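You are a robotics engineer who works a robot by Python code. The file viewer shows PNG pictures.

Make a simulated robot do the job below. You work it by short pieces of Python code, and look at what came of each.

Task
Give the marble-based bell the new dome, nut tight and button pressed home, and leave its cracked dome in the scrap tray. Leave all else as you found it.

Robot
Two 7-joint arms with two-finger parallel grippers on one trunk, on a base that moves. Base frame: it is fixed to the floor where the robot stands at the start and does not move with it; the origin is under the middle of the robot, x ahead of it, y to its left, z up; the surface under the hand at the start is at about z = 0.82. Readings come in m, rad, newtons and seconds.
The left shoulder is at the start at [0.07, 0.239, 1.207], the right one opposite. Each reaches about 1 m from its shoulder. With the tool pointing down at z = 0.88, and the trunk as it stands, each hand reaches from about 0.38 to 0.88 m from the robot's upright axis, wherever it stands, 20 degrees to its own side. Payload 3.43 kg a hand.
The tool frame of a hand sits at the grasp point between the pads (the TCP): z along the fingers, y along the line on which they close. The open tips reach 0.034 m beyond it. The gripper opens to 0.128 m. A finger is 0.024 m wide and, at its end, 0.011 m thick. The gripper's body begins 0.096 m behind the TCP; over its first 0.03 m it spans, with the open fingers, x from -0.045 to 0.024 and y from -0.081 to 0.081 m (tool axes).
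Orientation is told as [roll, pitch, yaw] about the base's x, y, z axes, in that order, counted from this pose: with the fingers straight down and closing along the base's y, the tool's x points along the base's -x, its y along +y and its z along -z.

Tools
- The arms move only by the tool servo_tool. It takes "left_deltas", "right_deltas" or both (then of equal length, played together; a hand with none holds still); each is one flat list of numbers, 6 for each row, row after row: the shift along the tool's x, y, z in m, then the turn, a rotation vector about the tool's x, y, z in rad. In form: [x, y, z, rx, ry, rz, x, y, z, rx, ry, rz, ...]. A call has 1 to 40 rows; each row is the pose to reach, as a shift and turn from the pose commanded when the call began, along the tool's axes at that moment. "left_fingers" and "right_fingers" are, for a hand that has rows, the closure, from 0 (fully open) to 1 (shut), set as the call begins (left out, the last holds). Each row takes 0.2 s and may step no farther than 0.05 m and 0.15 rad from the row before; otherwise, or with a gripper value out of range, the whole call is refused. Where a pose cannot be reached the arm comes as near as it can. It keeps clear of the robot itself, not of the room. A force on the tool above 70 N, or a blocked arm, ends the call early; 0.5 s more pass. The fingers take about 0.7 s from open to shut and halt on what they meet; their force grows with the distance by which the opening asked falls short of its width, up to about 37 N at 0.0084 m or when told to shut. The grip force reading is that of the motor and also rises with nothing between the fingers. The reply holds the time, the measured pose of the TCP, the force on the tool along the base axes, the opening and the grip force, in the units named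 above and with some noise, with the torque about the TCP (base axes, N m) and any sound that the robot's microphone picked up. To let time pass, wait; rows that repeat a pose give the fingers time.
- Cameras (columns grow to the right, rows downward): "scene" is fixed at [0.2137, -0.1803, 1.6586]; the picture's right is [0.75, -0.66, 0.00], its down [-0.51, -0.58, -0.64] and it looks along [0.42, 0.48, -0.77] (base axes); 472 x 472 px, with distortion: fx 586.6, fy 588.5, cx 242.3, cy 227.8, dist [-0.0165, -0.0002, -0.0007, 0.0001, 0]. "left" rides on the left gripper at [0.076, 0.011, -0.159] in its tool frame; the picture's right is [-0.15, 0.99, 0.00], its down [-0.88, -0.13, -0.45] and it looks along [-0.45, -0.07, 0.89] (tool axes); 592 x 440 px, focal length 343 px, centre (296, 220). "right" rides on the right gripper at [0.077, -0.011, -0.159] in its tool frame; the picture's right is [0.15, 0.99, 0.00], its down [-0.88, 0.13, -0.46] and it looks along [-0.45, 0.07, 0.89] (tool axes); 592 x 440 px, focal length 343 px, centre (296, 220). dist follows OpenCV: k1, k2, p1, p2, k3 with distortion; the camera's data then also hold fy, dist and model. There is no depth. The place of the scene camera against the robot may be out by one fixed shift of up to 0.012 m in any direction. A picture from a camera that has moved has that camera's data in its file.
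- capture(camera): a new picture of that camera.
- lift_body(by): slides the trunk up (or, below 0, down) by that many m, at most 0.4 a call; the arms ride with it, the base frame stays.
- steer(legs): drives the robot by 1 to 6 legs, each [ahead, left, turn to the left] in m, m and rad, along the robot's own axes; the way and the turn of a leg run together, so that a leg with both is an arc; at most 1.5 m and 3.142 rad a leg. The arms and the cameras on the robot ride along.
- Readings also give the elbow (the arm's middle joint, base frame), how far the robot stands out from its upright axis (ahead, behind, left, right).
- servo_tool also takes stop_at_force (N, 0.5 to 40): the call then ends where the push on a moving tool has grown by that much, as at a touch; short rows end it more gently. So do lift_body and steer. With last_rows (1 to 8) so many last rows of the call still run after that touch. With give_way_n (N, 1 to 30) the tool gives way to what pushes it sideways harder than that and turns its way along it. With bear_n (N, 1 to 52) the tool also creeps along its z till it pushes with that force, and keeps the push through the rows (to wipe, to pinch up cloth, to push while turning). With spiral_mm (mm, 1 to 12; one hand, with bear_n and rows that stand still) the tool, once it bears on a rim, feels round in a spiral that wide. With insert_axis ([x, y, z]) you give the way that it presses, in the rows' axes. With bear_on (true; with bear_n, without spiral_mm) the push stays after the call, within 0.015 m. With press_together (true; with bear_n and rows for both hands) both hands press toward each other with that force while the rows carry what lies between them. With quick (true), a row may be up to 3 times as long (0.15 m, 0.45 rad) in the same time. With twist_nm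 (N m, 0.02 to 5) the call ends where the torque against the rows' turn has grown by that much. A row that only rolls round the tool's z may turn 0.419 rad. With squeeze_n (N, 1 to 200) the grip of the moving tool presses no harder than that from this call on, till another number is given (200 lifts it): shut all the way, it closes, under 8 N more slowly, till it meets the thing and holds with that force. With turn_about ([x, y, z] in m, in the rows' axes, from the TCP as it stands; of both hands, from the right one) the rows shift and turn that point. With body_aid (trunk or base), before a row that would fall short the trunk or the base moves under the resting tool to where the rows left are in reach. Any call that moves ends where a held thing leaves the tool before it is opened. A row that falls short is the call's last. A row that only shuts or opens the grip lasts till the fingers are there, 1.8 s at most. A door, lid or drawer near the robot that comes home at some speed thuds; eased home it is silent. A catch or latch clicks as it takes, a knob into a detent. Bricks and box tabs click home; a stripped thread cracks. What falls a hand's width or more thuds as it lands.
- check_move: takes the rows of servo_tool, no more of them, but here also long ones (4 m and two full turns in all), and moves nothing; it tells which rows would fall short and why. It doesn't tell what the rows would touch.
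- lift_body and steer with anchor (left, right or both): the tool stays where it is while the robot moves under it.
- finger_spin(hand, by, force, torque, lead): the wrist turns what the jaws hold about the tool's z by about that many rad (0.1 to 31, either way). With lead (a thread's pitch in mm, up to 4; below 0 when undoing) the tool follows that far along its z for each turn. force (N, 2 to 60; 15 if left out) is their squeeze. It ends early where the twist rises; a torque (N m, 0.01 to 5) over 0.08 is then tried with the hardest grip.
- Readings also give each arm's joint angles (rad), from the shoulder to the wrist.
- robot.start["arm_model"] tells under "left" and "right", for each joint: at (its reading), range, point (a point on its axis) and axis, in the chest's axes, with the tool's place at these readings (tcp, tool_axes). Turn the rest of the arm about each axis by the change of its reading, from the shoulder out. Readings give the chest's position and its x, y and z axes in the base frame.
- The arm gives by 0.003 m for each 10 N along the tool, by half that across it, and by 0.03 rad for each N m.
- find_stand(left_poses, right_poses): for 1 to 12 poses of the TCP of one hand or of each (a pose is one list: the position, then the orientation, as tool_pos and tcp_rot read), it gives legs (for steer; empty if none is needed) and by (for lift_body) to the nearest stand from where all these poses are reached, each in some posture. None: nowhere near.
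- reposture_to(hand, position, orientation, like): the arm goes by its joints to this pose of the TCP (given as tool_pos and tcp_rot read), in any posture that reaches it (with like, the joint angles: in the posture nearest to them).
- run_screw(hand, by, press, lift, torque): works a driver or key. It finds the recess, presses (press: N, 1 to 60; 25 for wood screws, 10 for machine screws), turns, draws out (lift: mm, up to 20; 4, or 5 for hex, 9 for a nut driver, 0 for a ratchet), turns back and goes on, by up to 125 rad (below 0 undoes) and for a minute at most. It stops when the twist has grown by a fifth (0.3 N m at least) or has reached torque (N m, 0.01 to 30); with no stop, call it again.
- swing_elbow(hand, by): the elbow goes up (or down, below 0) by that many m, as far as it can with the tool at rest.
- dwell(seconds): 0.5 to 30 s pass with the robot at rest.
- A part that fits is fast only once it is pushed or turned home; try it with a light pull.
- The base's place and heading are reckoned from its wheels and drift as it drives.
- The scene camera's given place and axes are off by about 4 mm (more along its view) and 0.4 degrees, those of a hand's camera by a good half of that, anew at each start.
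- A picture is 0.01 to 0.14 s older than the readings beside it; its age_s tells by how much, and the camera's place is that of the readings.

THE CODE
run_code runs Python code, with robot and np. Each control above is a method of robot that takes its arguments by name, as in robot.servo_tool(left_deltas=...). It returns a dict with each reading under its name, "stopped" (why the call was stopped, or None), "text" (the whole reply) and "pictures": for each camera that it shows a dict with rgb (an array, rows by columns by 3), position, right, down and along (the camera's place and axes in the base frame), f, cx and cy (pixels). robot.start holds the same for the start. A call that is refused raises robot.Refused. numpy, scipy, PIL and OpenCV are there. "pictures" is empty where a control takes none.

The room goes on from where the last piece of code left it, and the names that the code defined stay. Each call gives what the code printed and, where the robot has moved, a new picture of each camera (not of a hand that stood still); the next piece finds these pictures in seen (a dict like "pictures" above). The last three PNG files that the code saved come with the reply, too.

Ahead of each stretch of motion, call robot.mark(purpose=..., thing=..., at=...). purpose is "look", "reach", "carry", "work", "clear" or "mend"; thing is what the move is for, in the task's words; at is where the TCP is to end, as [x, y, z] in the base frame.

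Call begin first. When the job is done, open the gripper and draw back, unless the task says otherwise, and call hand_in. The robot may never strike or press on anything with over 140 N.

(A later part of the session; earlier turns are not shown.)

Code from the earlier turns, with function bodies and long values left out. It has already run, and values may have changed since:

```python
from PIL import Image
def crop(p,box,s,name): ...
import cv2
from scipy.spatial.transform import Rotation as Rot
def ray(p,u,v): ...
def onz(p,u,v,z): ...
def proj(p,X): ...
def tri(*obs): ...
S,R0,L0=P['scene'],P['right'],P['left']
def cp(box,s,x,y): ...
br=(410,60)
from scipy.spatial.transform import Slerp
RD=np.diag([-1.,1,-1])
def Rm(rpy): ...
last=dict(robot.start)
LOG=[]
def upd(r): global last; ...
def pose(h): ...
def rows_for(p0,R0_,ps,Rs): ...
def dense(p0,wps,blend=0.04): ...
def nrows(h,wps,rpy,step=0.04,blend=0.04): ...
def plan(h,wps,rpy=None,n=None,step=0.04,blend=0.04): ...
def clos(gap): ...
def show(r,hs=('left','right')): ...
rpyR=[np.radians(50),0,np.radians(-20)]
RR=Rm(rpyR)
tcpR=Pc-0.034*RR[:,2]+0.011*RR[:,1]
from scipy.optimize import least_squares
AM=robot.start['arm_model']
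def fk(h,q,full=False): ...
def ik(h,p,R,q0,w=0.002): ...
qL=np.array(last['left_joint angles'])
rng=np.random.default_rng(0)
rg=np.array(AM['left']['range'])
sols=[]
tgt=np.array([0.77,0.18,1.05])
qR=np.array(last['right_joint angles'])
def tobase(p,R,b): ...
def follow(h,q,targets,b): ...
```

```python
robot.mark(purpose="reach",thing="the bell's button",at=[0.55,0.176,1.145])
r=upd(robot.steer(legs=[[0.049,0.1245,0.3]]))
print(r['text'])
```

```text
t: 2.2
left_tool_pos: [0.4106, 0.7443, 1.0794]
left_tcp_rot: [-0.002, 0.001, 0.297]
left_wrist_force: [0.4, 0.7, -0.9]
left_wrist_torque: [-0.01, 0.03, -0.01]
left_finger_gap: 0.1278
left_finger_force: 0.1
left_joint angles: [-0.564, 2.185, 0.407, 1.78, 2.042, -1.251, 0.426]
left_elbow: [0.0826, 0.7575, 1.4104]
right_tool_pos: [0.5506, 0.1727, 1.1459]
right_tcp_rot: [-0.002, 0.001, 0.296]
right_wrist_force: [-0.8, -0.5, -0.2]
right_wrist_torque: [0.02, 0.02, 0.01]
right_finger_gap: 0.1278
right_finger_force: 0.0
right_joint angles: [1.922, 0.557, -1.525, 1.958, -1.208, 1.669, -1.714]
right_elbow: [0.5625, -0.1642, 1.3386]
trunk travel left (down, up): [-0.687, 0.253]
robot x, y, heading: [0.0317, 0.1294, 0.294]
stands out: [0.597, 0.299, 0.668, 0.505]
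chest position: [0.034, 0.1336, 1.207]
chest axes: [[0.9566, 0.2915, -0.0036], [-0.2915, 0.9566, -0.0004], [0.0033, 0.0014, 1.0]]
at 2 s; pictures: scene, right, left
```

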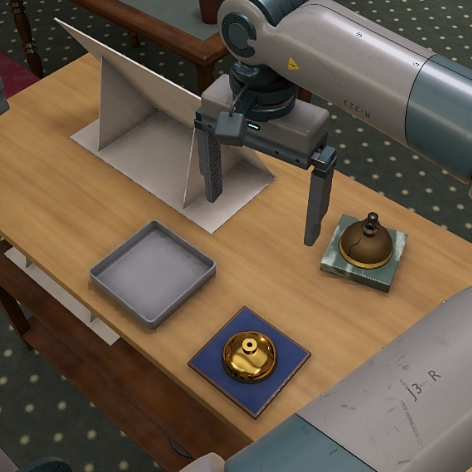

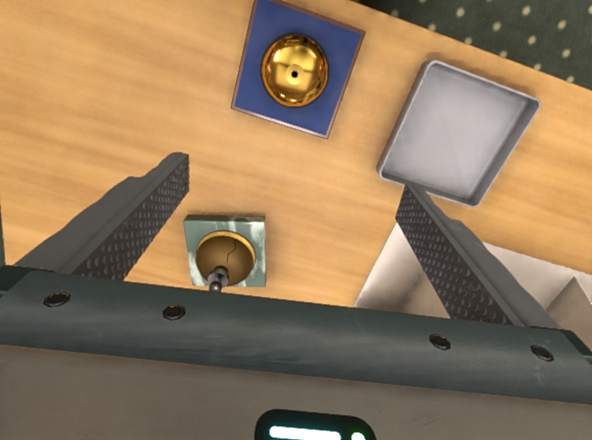

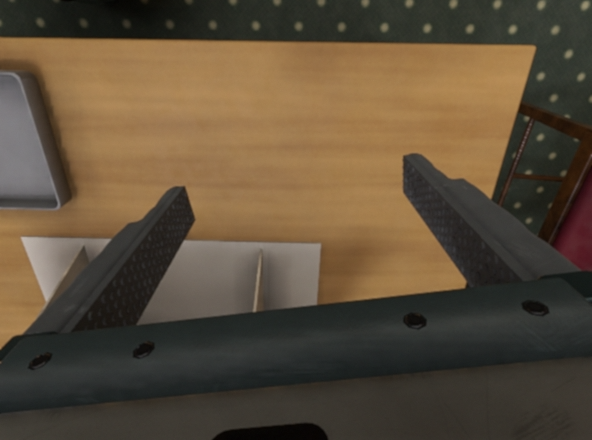

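```python
def cap(cam,n=6):
    ps=[]
    for i in range(n):
        r=robot.capture(camera=cam); ps.append(r['pictures'][cam])
    p=dict(ps[-1]); p['rgb']=np.clip(np.mean([q['rgb'].astype(float) for q in ps],0)+0.5,0,255).astype(np.uint8)
    for k in ('position','right','down','along'): p[k]=np.mean([q[k] for q in ps],0)
    return p
R1=cap('right'); S1=cap('scene')
print({k:v for k,v in R1.items() if k!='rgb'})
print({k:v for k,v in S1.items() if k!='rgb'})
print(robot.capture(camera='right')['text'])
crop(R1,(175,205,275,305),9,'a.png')
crop(R1,(225,0,375,145),6,'b.png')
crop(S1,(310,190,420,300),8,'c.png')
```

```text
{'position': array([0.481 , 0.1418, 1.3047]), 'right': array([-0.4277,  0.9039, -0.0017]), 'down': array([0.8047, 0.3815, 0.4548]), 'along': array([ 0.4118,  0.1932, -0.8905]), 'f': 343.0, 'cx': 296.0, 'cy': 220.0, 'age_s': 0.044}
{'position': array([ 0.2137, -0.1803,  1.6586]), 'right': array([ 0.7507, -0.6606,  0.    ]), 'down': array([-0.5067, -0.5758, -0.6416]), 'along': array([ 0.4239,  0.4817, -0.767 ]), 'f': 586.6, 'cx': 242.3, 'cy': 227.8, 'fy': 588.5, 'dist': array([-0.0165, -0.0002, -0.0007,  0.0001,  0.    ]), 'model': 'radial', 'age_s': 0.1}
taken
at 2 s; pictures: a.png, b.png, c.png
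```

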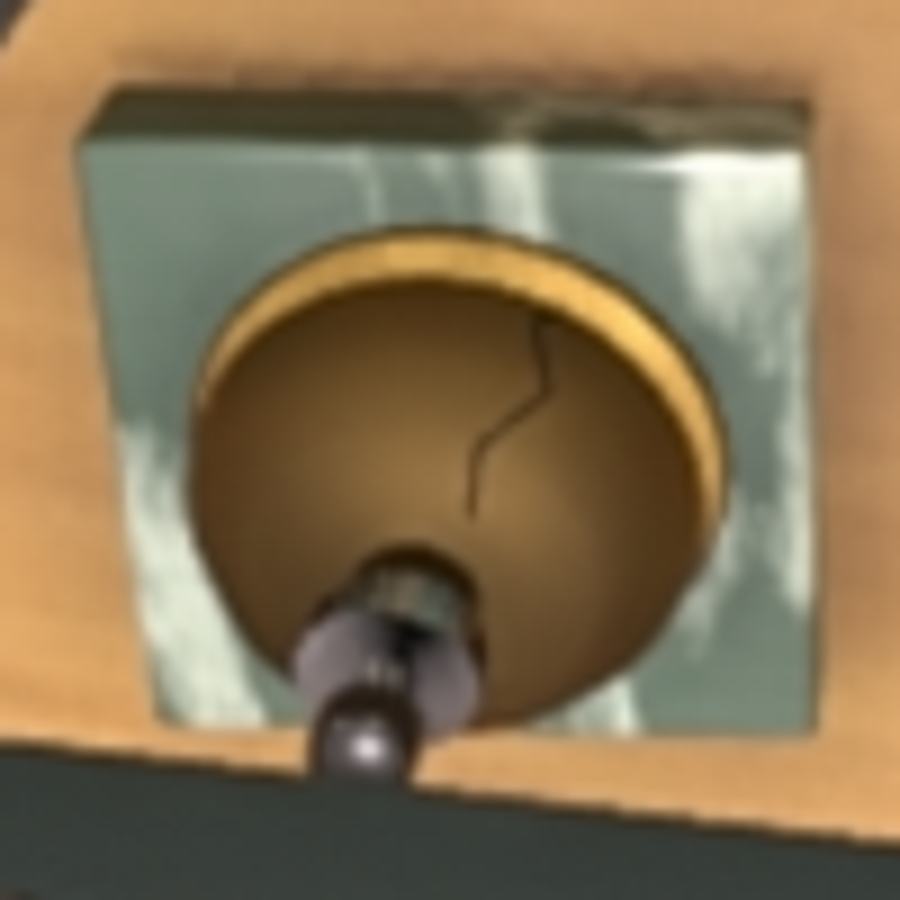

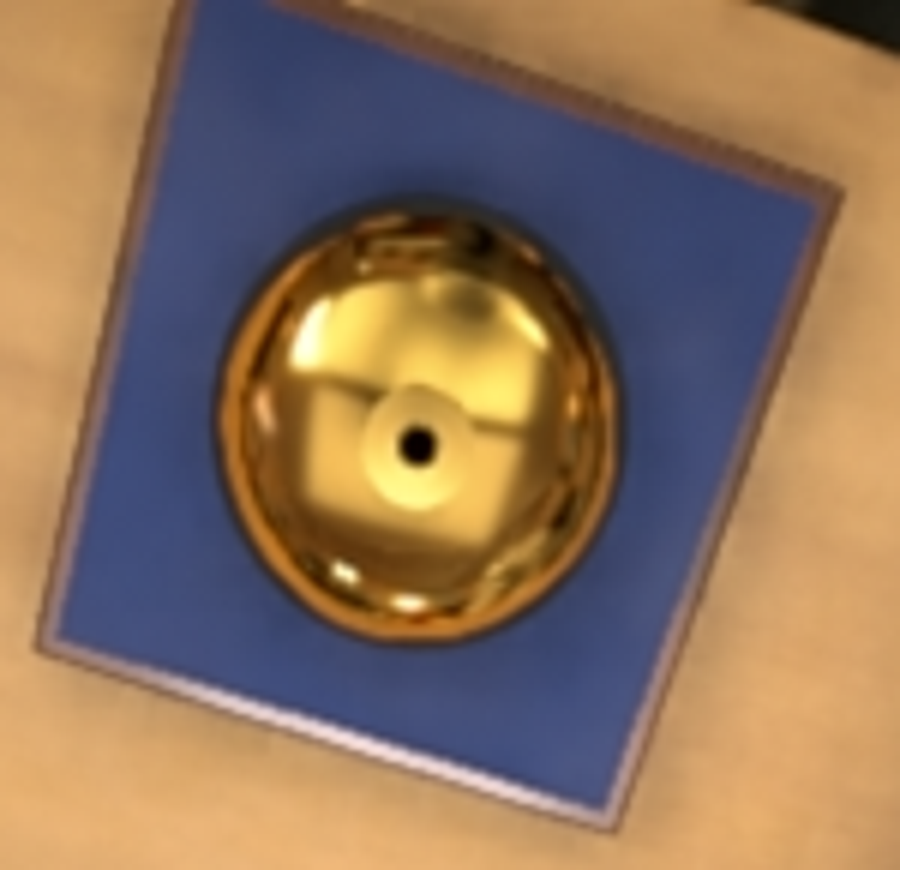

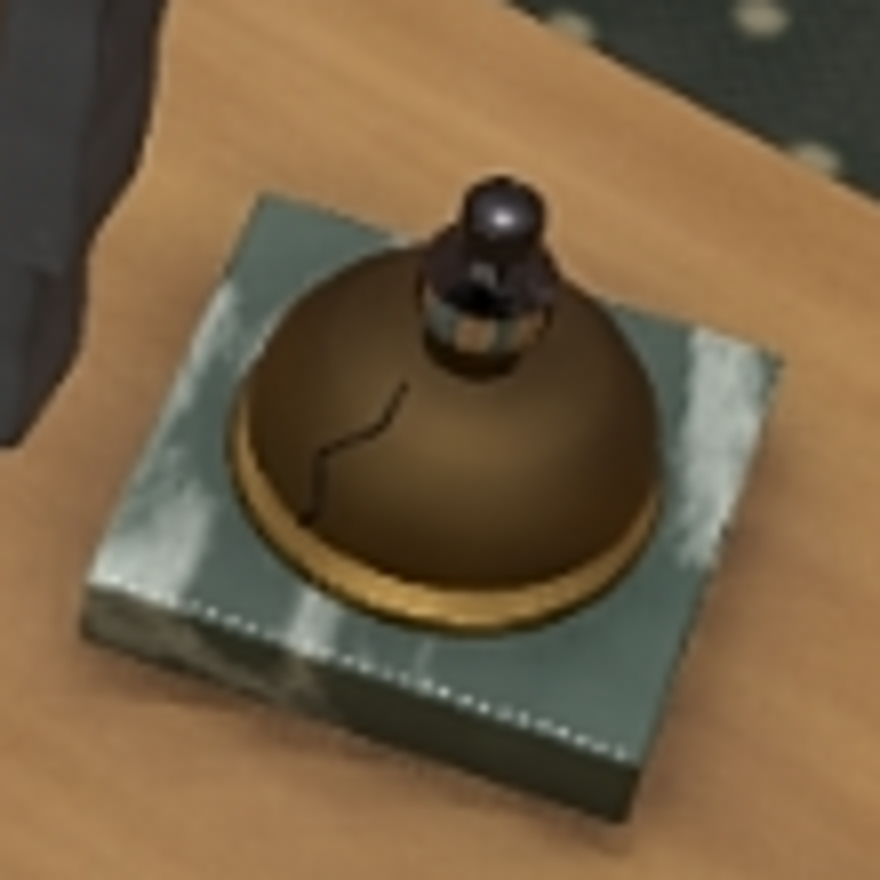

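```python
b1=(175,205)
cs=[onz(R1,*cp(b1,9,*q),0.84) for q in [(78,142),(808,150),(818,735),(158,725)]]
print(cs,np.mean(cs,0),[np.linalg.norm(cs[i]-cs[i-1]) for i in range(4)])
print([onz(R1,*cp(b1,9,*q),0.82) for q in [(113,88),(808,100)]])
C=np.mean(cs,0)[:2]
def onaxis(p,u,v,C):
    o,d=ray(p,u,v); t=((C-o[:2])@d[:2])/(d[:2]@d[:2]); X=o+t*d; return X,(X-o)@np.array(p['along'])/p['f']*1000
print('button',onaxis(R1,*cp(b1,9,365,745),C)); print('nut top',onaxis(R1,*cp(b1,9,388,678),C))
print('hole',tri((R1,*cp((225,0),6,418,445)),(R0,*cp(br,6,550,502))))
for q,b in [((617,833),(667,735)),((38,650),(103,733)),((845,190),(852,135))]:
    print(tri((R1,*cp((225,0),6,*q)),(R0,*cp(br,6,*b))),onz(R1,*cp((225,0),6,*q),0.8265))
print([onz(R1,u,v,0.845) for u,v in [(428,59),(540,98),(475,206),(376,176)]])
```

```text
[array([0.77  , 0.0876, 0.84  ]), array([0.7184, 0.1998, 0.84  ]), array([0.8314, 0.2496, 0.84  ]), array([0.8823, 0.137 , 0.84  ])] [0.8005 0.1685 0.84  ] [np.float64(0.12270986229142704), np.float64(0.12349525687436715), np.float64(0.1234624533453922), np.float64(0.1235609754833052)]
[array([0.7695, 0.0877, 0.82  ]), array([0.7196, 0.1984, 0.82  ])]
button (array([0.8006, 0.1679, 0.923 ]), np.float64(1.3892377979014516))
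nut top (array([0.8006, 0.1679, 0.9061]), np.float64(1.433355282117661))
hole (array([0.5087, 0.1521, 0.8718]), [0.0005893286472580104, 0.0005893286472577222])
(array([0.5659, 0.2295, 0.8314]), [0.0009119437913655611, 0.0009119437913654019]) [0.5677 0.2303 0.8265]
(array([0.5858, 0.0946, 0.8288]), [0.0004930047914625301, 0.0004930047914626123]) [0.5868 0.0943 0.8265]
(array([0.431 , 0.2113, 0.8277]), [0.0007745950761470589, 0.0007745950761470054]) [0.4317 0.2113 0.8265]
[array([0.4267, 0.2924, 0.845 ]), array([0.403 , 0.4475, 0.845 ]), array([0.5597, 0.4698, 0.845 ]), array([0.5821, 0.3138, 0.845 ])]
at 2 s; pictures: none, as the robot has not moved
```

```python
def go(wps,yaw=None,gap=None,step=0.04,blend=0.04,n=None,rpy=None,**kw):
    if yaw is not None: rpy=[0,0,yaw]
    a=dict(right_deltas=plan('right',wps,rpy,n,step,blend))
    if gap is not None: a['right_fingers']=clos(gap)
    r=upd(robot.servo_tool(**a,**kw)); show(r,('right',)); return r
robot.mark(purpose="reach",thing="the bell's button",at=[0.8005,0.168,0.95])
r=go([[0.725,0.185,1.005]],yaw=-0.35,gap=0.06)
R2=cap('right')
def around(p,X,half,s,name):
    u,v=proj(p,X)[0]; box=(int(u-half),int(v-half),int(u-half)+2*half,int(v-half)+2*half); crop(p,box,s,name); print(name,box,s); return box
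b2=around(R2,[*C,0.905],40,12,'a.png')
```

```text
t 5.1 stopped None
  right tool_pos=[0.7215, 0.1855, 1.0066] tcp_rot=[0.005, -0.001, -0.351] wrist_force=[1.1, -1.0, -0.2] wrist_torque=[0.0, 0.02, 0.01] finger_gap=0.0596 finger_force=0.1
   right joints allow a turn about the tool's z of [4.538, -1.396]
a.png (255, 205, 335, 285) 12
at 5 s; pictures: scene, right, a.png
```

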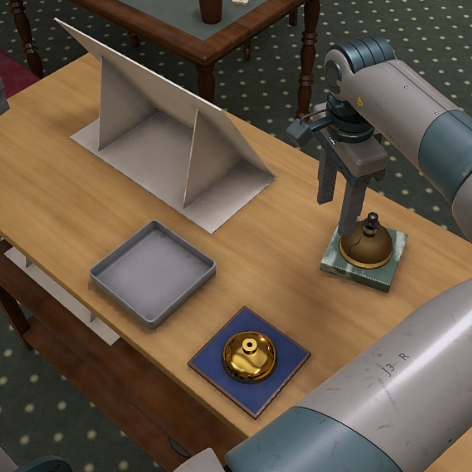

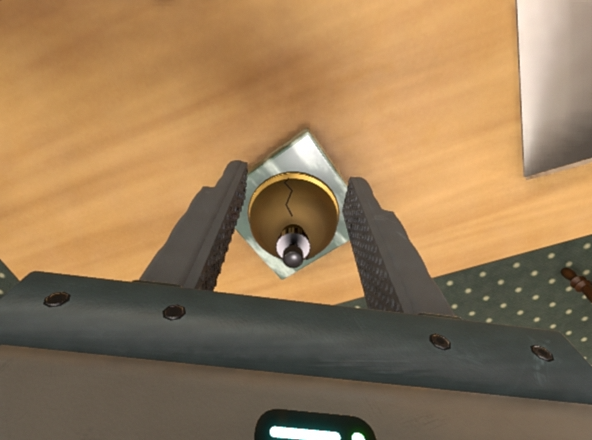

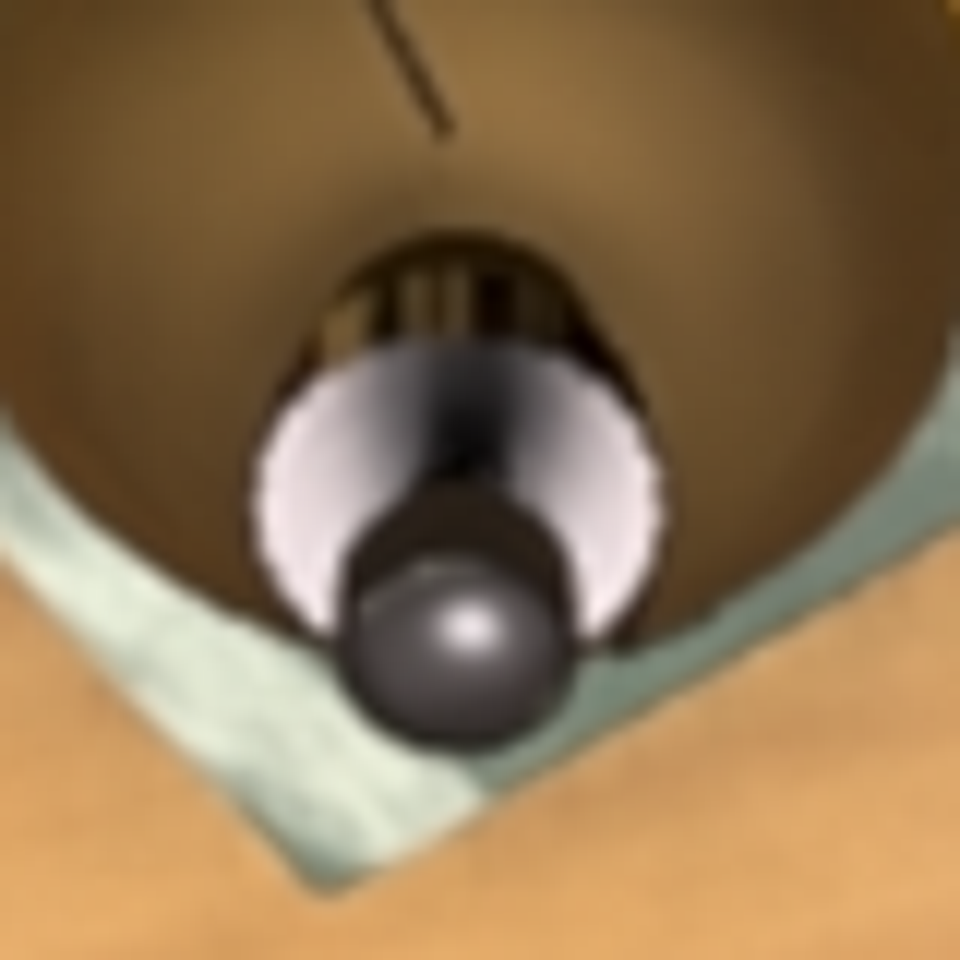

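```python
print(r['text'])
print({k:v for k,v in R2.items() if k!='rgb'})
def overlay(p,circles,X,half,s,name,gamma=0.6,pts=()):
    u,v=proj(p,X)[0]; box=(int(u-half),int(v-half),int(u-half)+2*half,int(v-half)+2*half)
    im=np.array(Image.fromarray(p['rgb']).crop(box).resize((2*half*s,2*half*s),Image.BICUBIC))
    im=np.ascontiguousarray(((im/255.)**gamma*255).astype(np.uint8))
    cols=[(255,0,0),(0,255,0),(0,160,255),(255,255,0),(255,0,255),(0,255,255),(255,255,255)]
    for i,(c,rad) in enumerate(circles):
        t=np.linspace(0,2*np.pi,48,endpoint=False)
        uv=(proj(p,np.array(c)+rad*np.stack([np.cos(t),np.sin(t),0*t],1))+0.5-box[:2])*s
        for a in uv: cv2.circle(im,(int(a[0]),int(a[1])),2,cols[i%7],-1)
    for q in pts:
        a=(proj(p,q)[0]+0.5-box[:2])*s; cv2.drawMarker(im,(int(a[0]),int(a[1])),(0,255,0),cv2.MARKER_CROSS,14,1)
    Image.fromarray(im).save(name); print(name,box,s); return box
print('nut top',tri((R1,*cp(b1,9,388,678)),(R2,*cp(b2,12,458,512))),onaxis(R2,*cp(b2,12,458,512),C))
print(onz(R2,307,129,0.84),onz(R2,*cp(b2,12,322,903),0.84))
overlay(R2,[([*C,0.906],0.0145),([*C,0.894],0.0145),([*C,0.917],0.008),([*C,0.927],0.008),([*C,0.844],0.0465)],[*C,0.89],62,8,'a.png')
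overlay(R1,[([*C,0.906],0.0145),([*C,0.894],0.0145),([*C,0.917],0.008),([*C,0.927],0.008),([*C,0.844],0.0465)],[*C,0.89],40,12,'b.png')
```

```text
t: 5.1
left_tool_pos: [0.4111, 0.7457, 1.0786]
left_tcp_rot: [-0.002, 0.001, 0.297]
left_wrist_force: [-0.2, -0.3, 0.9]
left_wrist_torque: [0.0, 0.0, -0.01]
left_finger_gap: 0.1278
left_finger_force: 0.0
left_joint angles: [-0.562, 2.183, 0.407, 1.78, 2.042, -1.25, 0.428]
left_elbow: [0.0803, 0.7545, 1.4098]
right_tool_pos: [0.7215, 0.1855, 1.0066]
right_tcp_rot: [0.005, -0.001, -0.351]
right_wrist_force: [1.1, -1.0, -0.2]
right_wrist_torque: [0.0, 0.02, 0.01]
right_finger_gap: 0.0596
right_finger_force: 0.1
right_joint angles: [1.703, 0.496, -1.688, 1.491, -1.452, 1.52, -1.508]
right_elbow: [0.5868, -0.1296, 1.256]
right joints allow a turn about the tool's z of: [4.538, -1.396]
trunk travel left (down, up): [-0.687, 0.253]
robot x, y, heading: [0.0317, 0.1294, 0.296]
stands out: [0.736, 0.299, 0.67, 0.49]
chest position: [0.0332, 0.1334, 1.2073]
chest axes: [[0.9565, 0.2916, -0.0041], [-0.2916, 0.9565, -0.001], [0.0036, 0.0021, 1.0]]
{'position': array([0.6454, 0.2007, 1.1646]), 'right': array([0.2035, 0.9791, 0.0026]), 'down': array([ 0.8706, -0.1822,  0.4572]), 'along': array([ 0.448 , -0.0907, -0.8894]), 'f': 343.0, 'cx': 296.0, 'cy': 220.0, 'age_s': 0.036}
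nut top (array([0.7981, 0.1671, 0.9102]), [0.0009008182930779702, 0.0009008182930780863]) (array([0.8   , 0.1663, 0.9084]), np.float64(0.875353962395637))
[0.7172 0.1972 0.84  ] [0.8823 0.1348 0.84  ]
a.png (233, 174, 357, 298) 8
b.png (180, 233, 260, 313) 12
at 5 s; pictures: a.png, b.png
```

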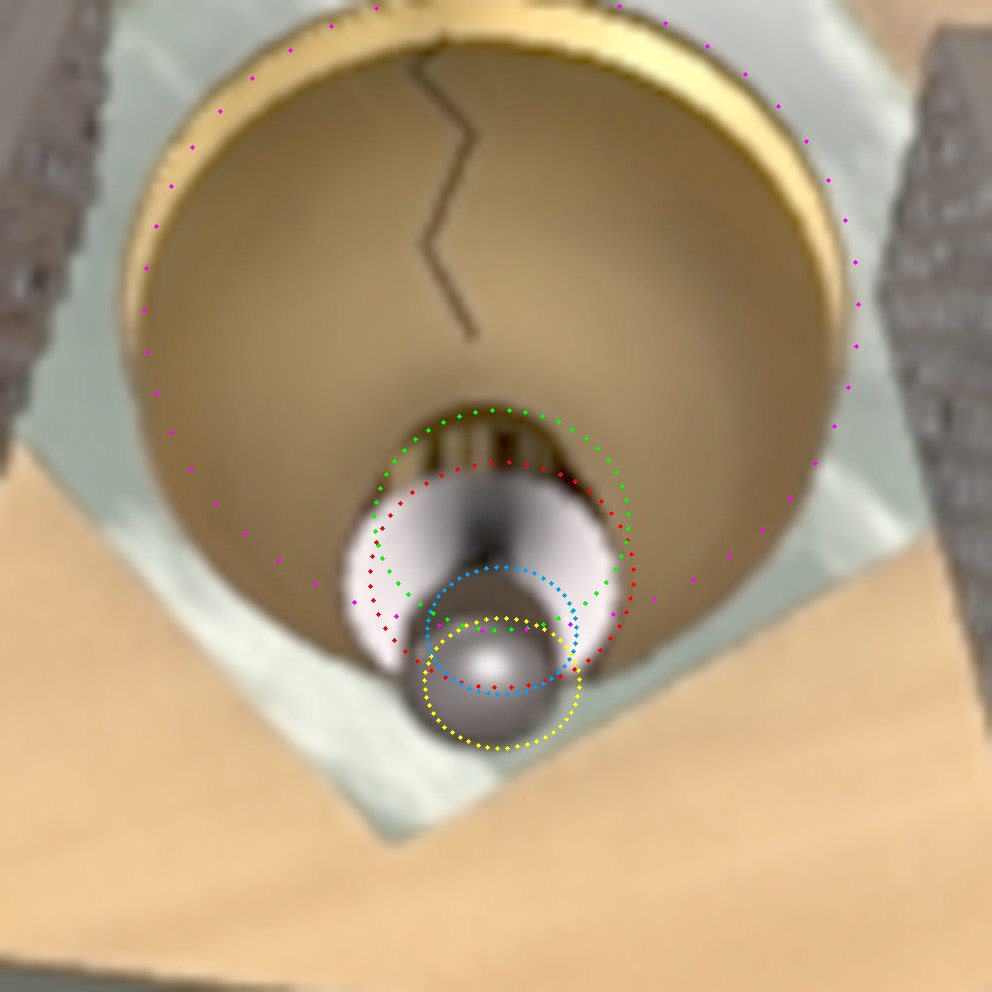

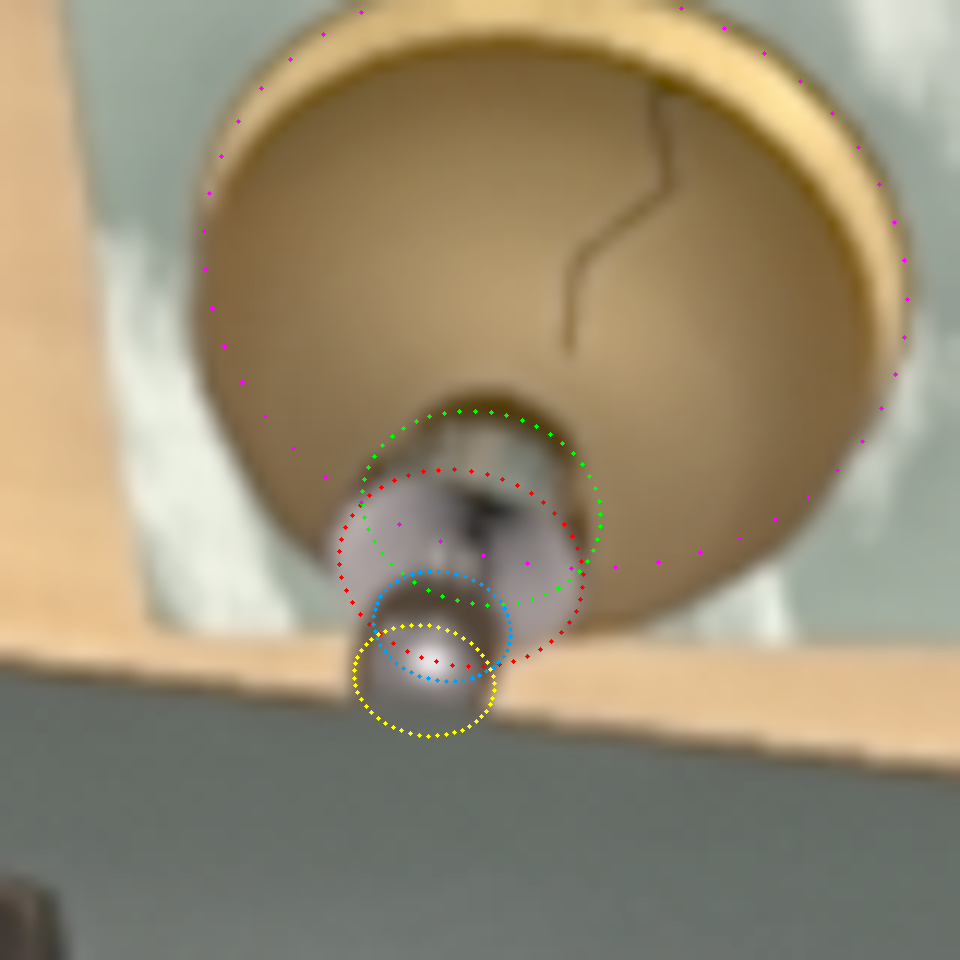

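```python
C=np.array([0.7998,0.166])
YAW=-0.7
r=go([[0.79,0.168,0.992],[*C,0.974]],yaw=YAW,gap=0.04,step=0.03)
R3=cap('right',8)
print(np.array([robot.capture(camera='right')['pictures']['right']['position'] for i in range(6)]))
b3=overlay(R3,[([*C,0.908],0.015),([*C,0.899],0.015),([*C,0.917],0.008),([*C,0.927],0.008),([*C,0.844],0.0465)],[*C,0.915],55,9,'a.png')
```

```text
t 6.6 stopped None
  right tool_pos=[0.8011, 0.165, 0.9732] tcp_rot=[-0.005, -0.002, -0.697] wrist_force=[-0.6, 0.0, 0.4] wrist_torque=[0.02, 0.0, 0.03] finger_gap=0.0397 finger_force=0.2
   right joints allow a turn about the tool's z of [4.538, -1.571]
[[0.7351 0.2061 1.1311]
 [0.7351 0.2061 1.1311]
 [0.7351 0.2061 1.1311]
 [0.7351 0.2061 1.1311]
 [0.7351 0.2061 1.1311]
 [0.7351 0.2061 1.1311]]
a.png (241, 118, 351, 228) 9
at 7 s; pictures: scene, right, a.png
```

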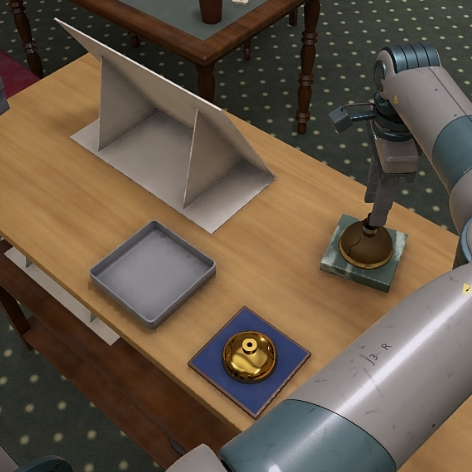

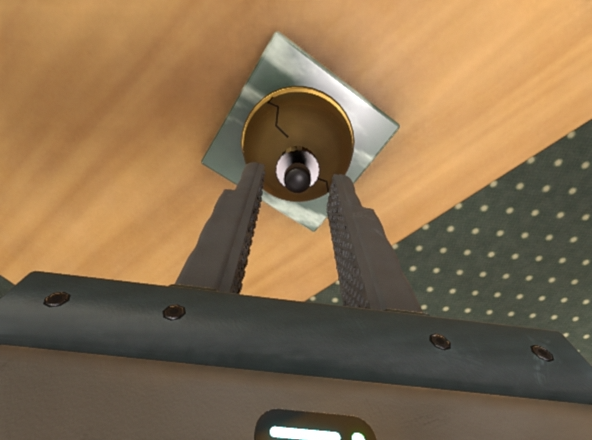

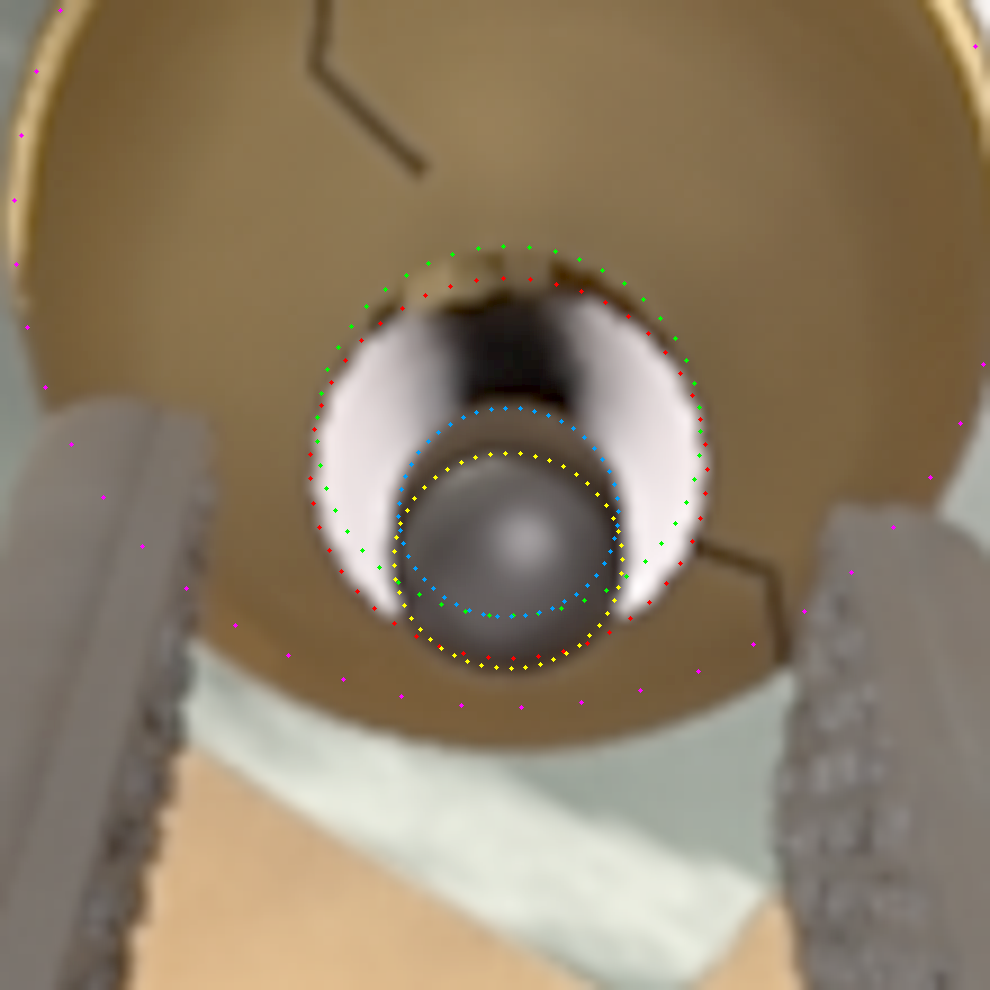

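```python
def camtool(p,pos,rpy):
    R=Rm(rpy); q=dict(p); q['position']=R.T@(p['position']-np.array(pos))
    for k in ('right','down','along'): q[k]=R.T@p[k]
    return q
T3=camtool(R3,last['right_tool_pos'],last['right_tcp_rot'])
T0=camtool(R0,robot.start['right_tool_pos'],robot.start['right_tcp_rot'])
T1=camtool(R1,LOG[0]['right_tool_pos'],LOG[0]['right_tcp_rot'])
T2=camtool(R2,LOG[1]['right_tool_pos'],LOG[1]['right_tcp_rot'])
for T in (T0,T1,T2,T3): print(T['position'],T['right'],T['down'],T['along'])
for rr in LOG:
    if rr['pictures']: 
        T=camtool(rr['pictures']['right'],rr['right_tool_pos'],rr['right_tcp_rot']); print('own',T['position'],T['right'],T['down'],T['along'])
TT=dict(T0); TT['rgb']=R1['rgb']
for s,nm in ((-1,'a.png'),(1,'b.png')):
    overlay(TT,[],[0,s*0.064,0.03],40,11,nm,pts=[[x,s*0.0639,0.034] for x in (-0.012,0,0.012)]+[[x,s*0.0639,0.02] for x in (-0.012,0.012)])
TT=dict(T0); TT['rgb']=R3['rgb']
overlay(TT,[],[0,0,0.02],62,8,'c.png',pts=[[x,s*0.01985,z] for x in (-0.012,0,0.012) for s in (-1,1) for z in (0.034,0)])
```

```text
[ 0.0739 -0.012  -0.1586] [ 0.1463  0.9893 -0.0009] [-0.8805  0.1299 -0.4558] [-0.4508  0.0675  0.8901]
[ 0.0757 -0.0096 -0.1587] [ 0.1454  0.9894 -0.0001] [-0.8805  0.1293 -0.4559] [-0.4511  0.0665  0.8899]
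[ 0.0765 -0.0111 -0.1581] [0.1456 0.9894 0.0022] [-0.8806  0.1305 -0.4557] [-0.451   0.0644  0.8902]
[ 0.0767 -0.0116 -0.158 ] [ 0.1457  0.9893 -0.0007] [-0.8813  0.1295 -0.4545] [-0.4495  0.0669  0.8908]
a.png (147, 132, 227, 212) 11
b.png (362, 161, 442, 241) 11
c.png (235, 131, 359, 255) 8
at 7 s; pictures: a.png, b.png, c.png
```

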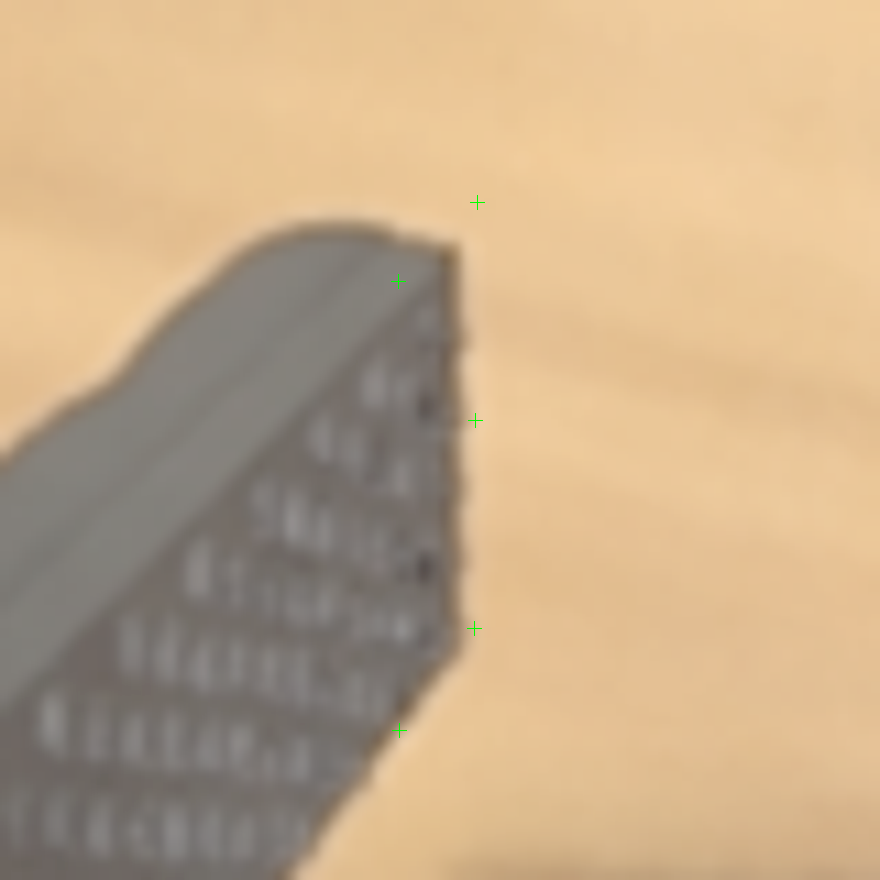

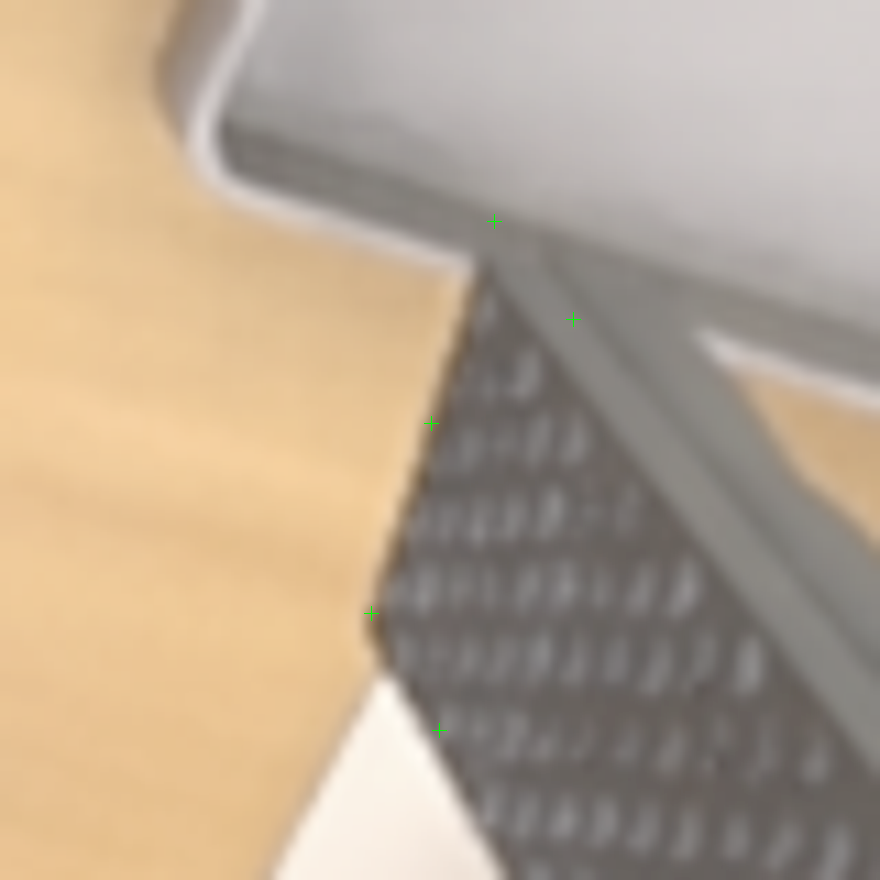

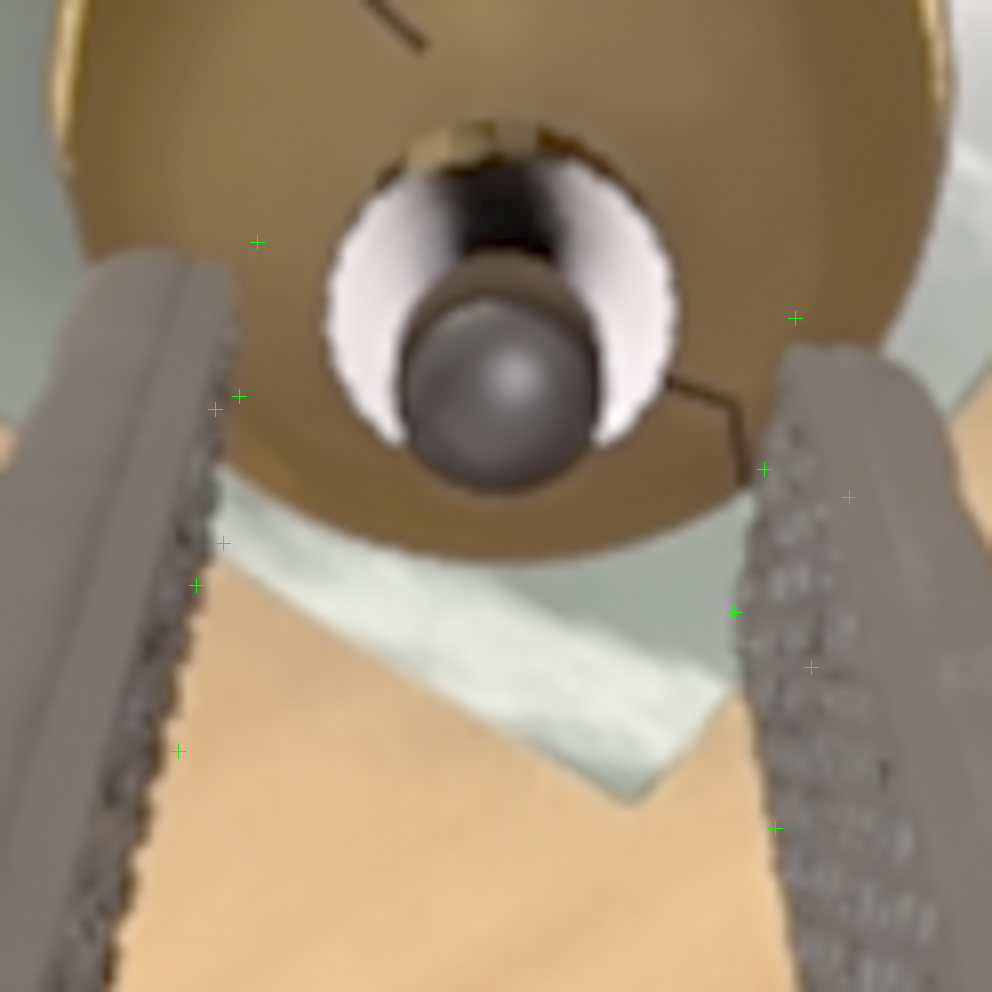

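```python
Tc=dict(T0)
for k in ('right','down','along'): Tc[k]=np.mean([T[k] for T in (T0,T1,T2,T3)],0)
obs=[((1,-1,0.0639),cp((147,132),11,458,245)),((-1,-1,0.0639),cp((147,132),11,460,650)),((1,1,0.0639),cp((362,161),11,480,252)),((-1,1,0.0639),cp((362,161),11,365,635)),
     ((1,-1,0.01985),cp((235,131),8,240,266)),((1,1,0.01985),cp((235,131),8,788,345)),((-1,1,0.01985),cp((235,131),8,730,628))]
def f(x):
    T=dict(Tc);T['position']=x[:3]
    return np.r_[np.concatenate([proj(T,[a*x[3],s*(g+x[4]),0.034])[0]-np.array(uv) for (a,s,g),uv in obs]),(x[2]+0.159)/0.002*0.4]
s_=least_squares(f,[0.076,-0.011,-0.159,0.012,0]); print(s_.x,s_.fun)
Tc['position']=s_.x[:3]
Mc=np.stack([Tc['right'],Tc['down'],Tc['along']],1)
def toolfromcam(p):
    R=Rot.from_matrix(np.stack([p['right'],p['down'],p['along']],1)@np.linalg.inv(Mc)).as_matrix()
    return p['position']-R@np.array([0.077,-0.011,-0.159]),R
def fix(p):
    t,R=toolfromcam(p); q=dict(p); q['position']=t+R@Tc['position']; q['tool']=t; q['R']=R; return q
F1,F2,F3=fix(R1),fix(R2),fix(R3)
for F in (F1,F2,F3): print(F['tool'],Rot.from_matrix(F['R']@RD).as_euler('xyz'))
print([x['left_tool_pos'] for x in LOG],toolfromcam(cap('left',1))[0])
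X,e=tri((F1,*cp(b1,9,388,678)),(F2,*cp(b2,12,458,512)),(F3,*cp(b3,9,511,480))); print('nut',X,e)
print('nut23',tri((F2,*cp(b2,12,458,512)),(F3,*cp(b3,9,511,480))))
print('btn23',tri((F2,*cp(b2,12,458,653)),(F3,*cp(b3,9,509,565))))
print('corner',tri((F2,307,129),(F3,276,31)),tri((F2,*cp(b2,12,322,903)),(F3,314,231.5)))
cs=[onz(F3,*q,0.84) for q in [(276,31),(399.5,126),(314,231.5),(201,161.5)]]; print(np.mean(cs,0),[np.linalg.norm(cs[i]-cs[i-1]) for i in range(4)])
print('in tool',F3['R'].T@(X-F3['tool']))
crop(R3,(190,20,410,240),4.5,'a.png')
```

```text
[ 0.0757 -0.0112 -0.1591  0.0117  0.0005] [ 0.1682 -0.5802 -0.1784 -0.048   0.0502  0.4228 -0.2077 -0.0112  0.0615
  0.2155  0.0683  0.0186  0.0167  0.0012 -0.0142]
[0.5515 0.1745 1.1456] [-0.0017  0.0005  0.2956]
[0.7219 0.1849 1.0057] [ 0.003  -0.0014 -0.3512]
[0.8009 0.1645 0.9721] [-0.0043 -0.0008 -0.697 ]
[[0.4106, 0.7443, 1.0794], [0.4111, 0.7457, 1.0786], [0.411, 0.7456, 1.0787]] [0.4113 0.7433 1.0784]
nut [0.7998 0.1664 0.9102] [0.0017651578626831862, 0.0005614662319375324, 0.001208018164419002]
nut23 (array([0.8006, 0.1655, 0.9094]), [0.0002879728937454981, 0.00028797289374547883])
btn23 (array([0.8003, 0.1656, 0.9284]), [0.00035247133763367377, 0.00035247133763363186])
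corner (array([0.7195, 0.1962, 0.8346]), [0.0003240436146819957, 0.0003240436146820205]) (array([0.8792, 0.1355, 0.8456]), [0.0002051684070111976, 0.0002051684070111332])
[0.8009 0.1653 0.84  ] [np.float64(0.12157266437969698), np.float64(0.12288544739116204), np.float64(0.12220744384250232), np.float64(0.12279497005031544)]
in tool [0.0021 0.001  0.0619]
at 7 s; pictures: a.png
```

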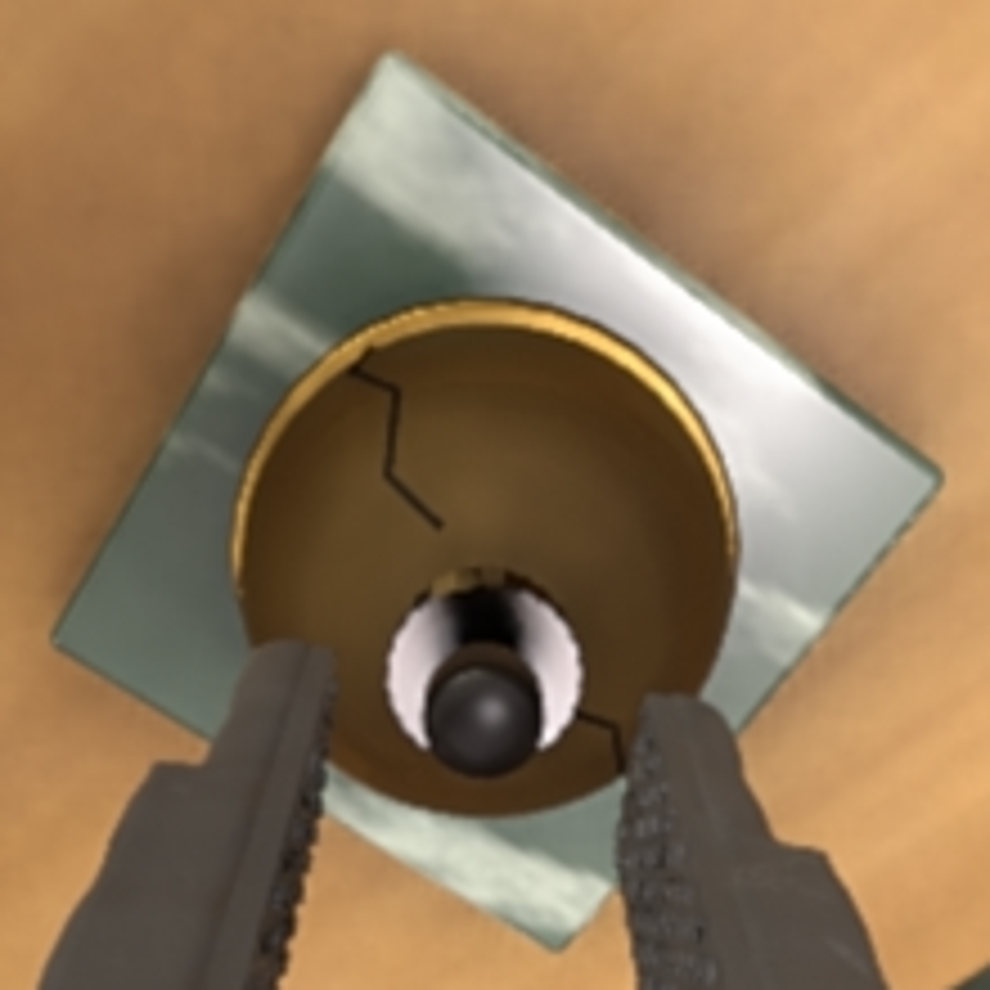

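```python
C=np.array([0.8006,0.1654])
CMD={'right':[F3['tool'].copy(),Rm([-0.003,-0.001,-0.697])]}
def pose(h):
    if h in CMD: return CMD[h][0].copy(),CMD[h][1].copy()
    return np.array(last[h+'_tool_pos'],float),Rm(last[h+'_tcp_rot'])
def show(r,hs=('right',)):
    print('t',r.get('t'),'stopped',r['stopped'])
    for h in hs:
        print(' ',h,*[f"{k}={r.get(h+'_'+k)}" for k in ('tool_pos','tcp_rot','wrist_force','wrist_torque','finger_gap','finger_force')])
    for k in r:
        if k not in robot.start and 'allow a turn' not in k: print('  ',k,r[k])
def servo(rows,gap=None,**kw):
    a=dict(right_deltas=[float(x) for x in rows])
    if gap is not None: a['right_fingers']=clos(gap)
    r=upd(robot.servo_tool(**a,**kw)); show(r)
    p,R=pose('right'); e=np.array(rows[-6:],float)
    if r['stopped'] is None and 'bear_n' not in kw:
        CMD['right']=[p+R@e[:3],R@Rot.from_rotvec(e[3:]).as_matrix()]
    else:
        q=p+R@e[:3]; q[2]=r['right_tool_pos'][2]; CMD['right']=[q,R]; print('  (cmd z resynced)')
    print('  cmd',CMD['right'][0]); return r
def go(wps,yaw=None,gap=None,step=0.04,blend=0.04,n=None,rpy=None,**kw):
    if yaw is not None: rpy=[0,0,yaw]
    return servo(plan('right',wps,rpy,n,step,blend),gap,**kw)
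def look(n=6):
    F=fix(cap('right',n)); print('cam tool',F['tool'],Rot.from_matrix(F['R']@RD).as_euler('xyz')); return F
r=go([[*C,0.9515]],yaw=YAW,gap=0.028,step=0.01)
F4=look()
r=servo([0]*6,gap=0,squeeze_n=25)
F5=look()
bell=lambda C:[([*C,0.909],0.015),([*C,0.900],0.015),([*C,0.917],0.008),([*C,0.928],0.008),([*C,0.844],0.0465)]
overlay(F4,bell(C),[*C,0.915],40,12,'a.png')
overlay(F5,bell(C),[*C,0.915],40,12,'b.png')
```

```text
t 7.8 stopped None
  right tool_pos=[0.8007, 0.1659, 0.9509] tcp_rot=[-0.002, -0.002, -0.707] wrist_force=[0.4, 0.0, 0.1] wrist_torque=[0.01, -0.03, -0.01] finger_gap=0.0272 finger_force=0.0
  cmd [0.8006 0.1654 0.9515]
cam tool [0.8018 0.1664 0.9519] [-0.0026 -0.0024 -0.705 ]
t 9.0 stopped None
  right tool_pos=[0.8006, 0.165, 0.9535] tcp_rot=[-0.005, 0.001, -0.704] wrist_force=[-1.3, -0.9, -0.3] wrist_torque=[-0.1, 0.05, 0.01] finger_gap=0.0165 finger_force=22.2
   left_mean force [0.1, -0.08, 0.3]
   right_mean force [-0.24, -0.39, 0.11]
  cmd [0.8006 0.1654 0.9515]
cam tool [0.8018 0.1644 0.9522] [-0.0027  0.0021 -0.7041]
a.png (253, 144, 333, 224) 12
b.png (256, 143, 336, 223) 12
at 9 s; pictures: scene, right, a.png, b.png
```

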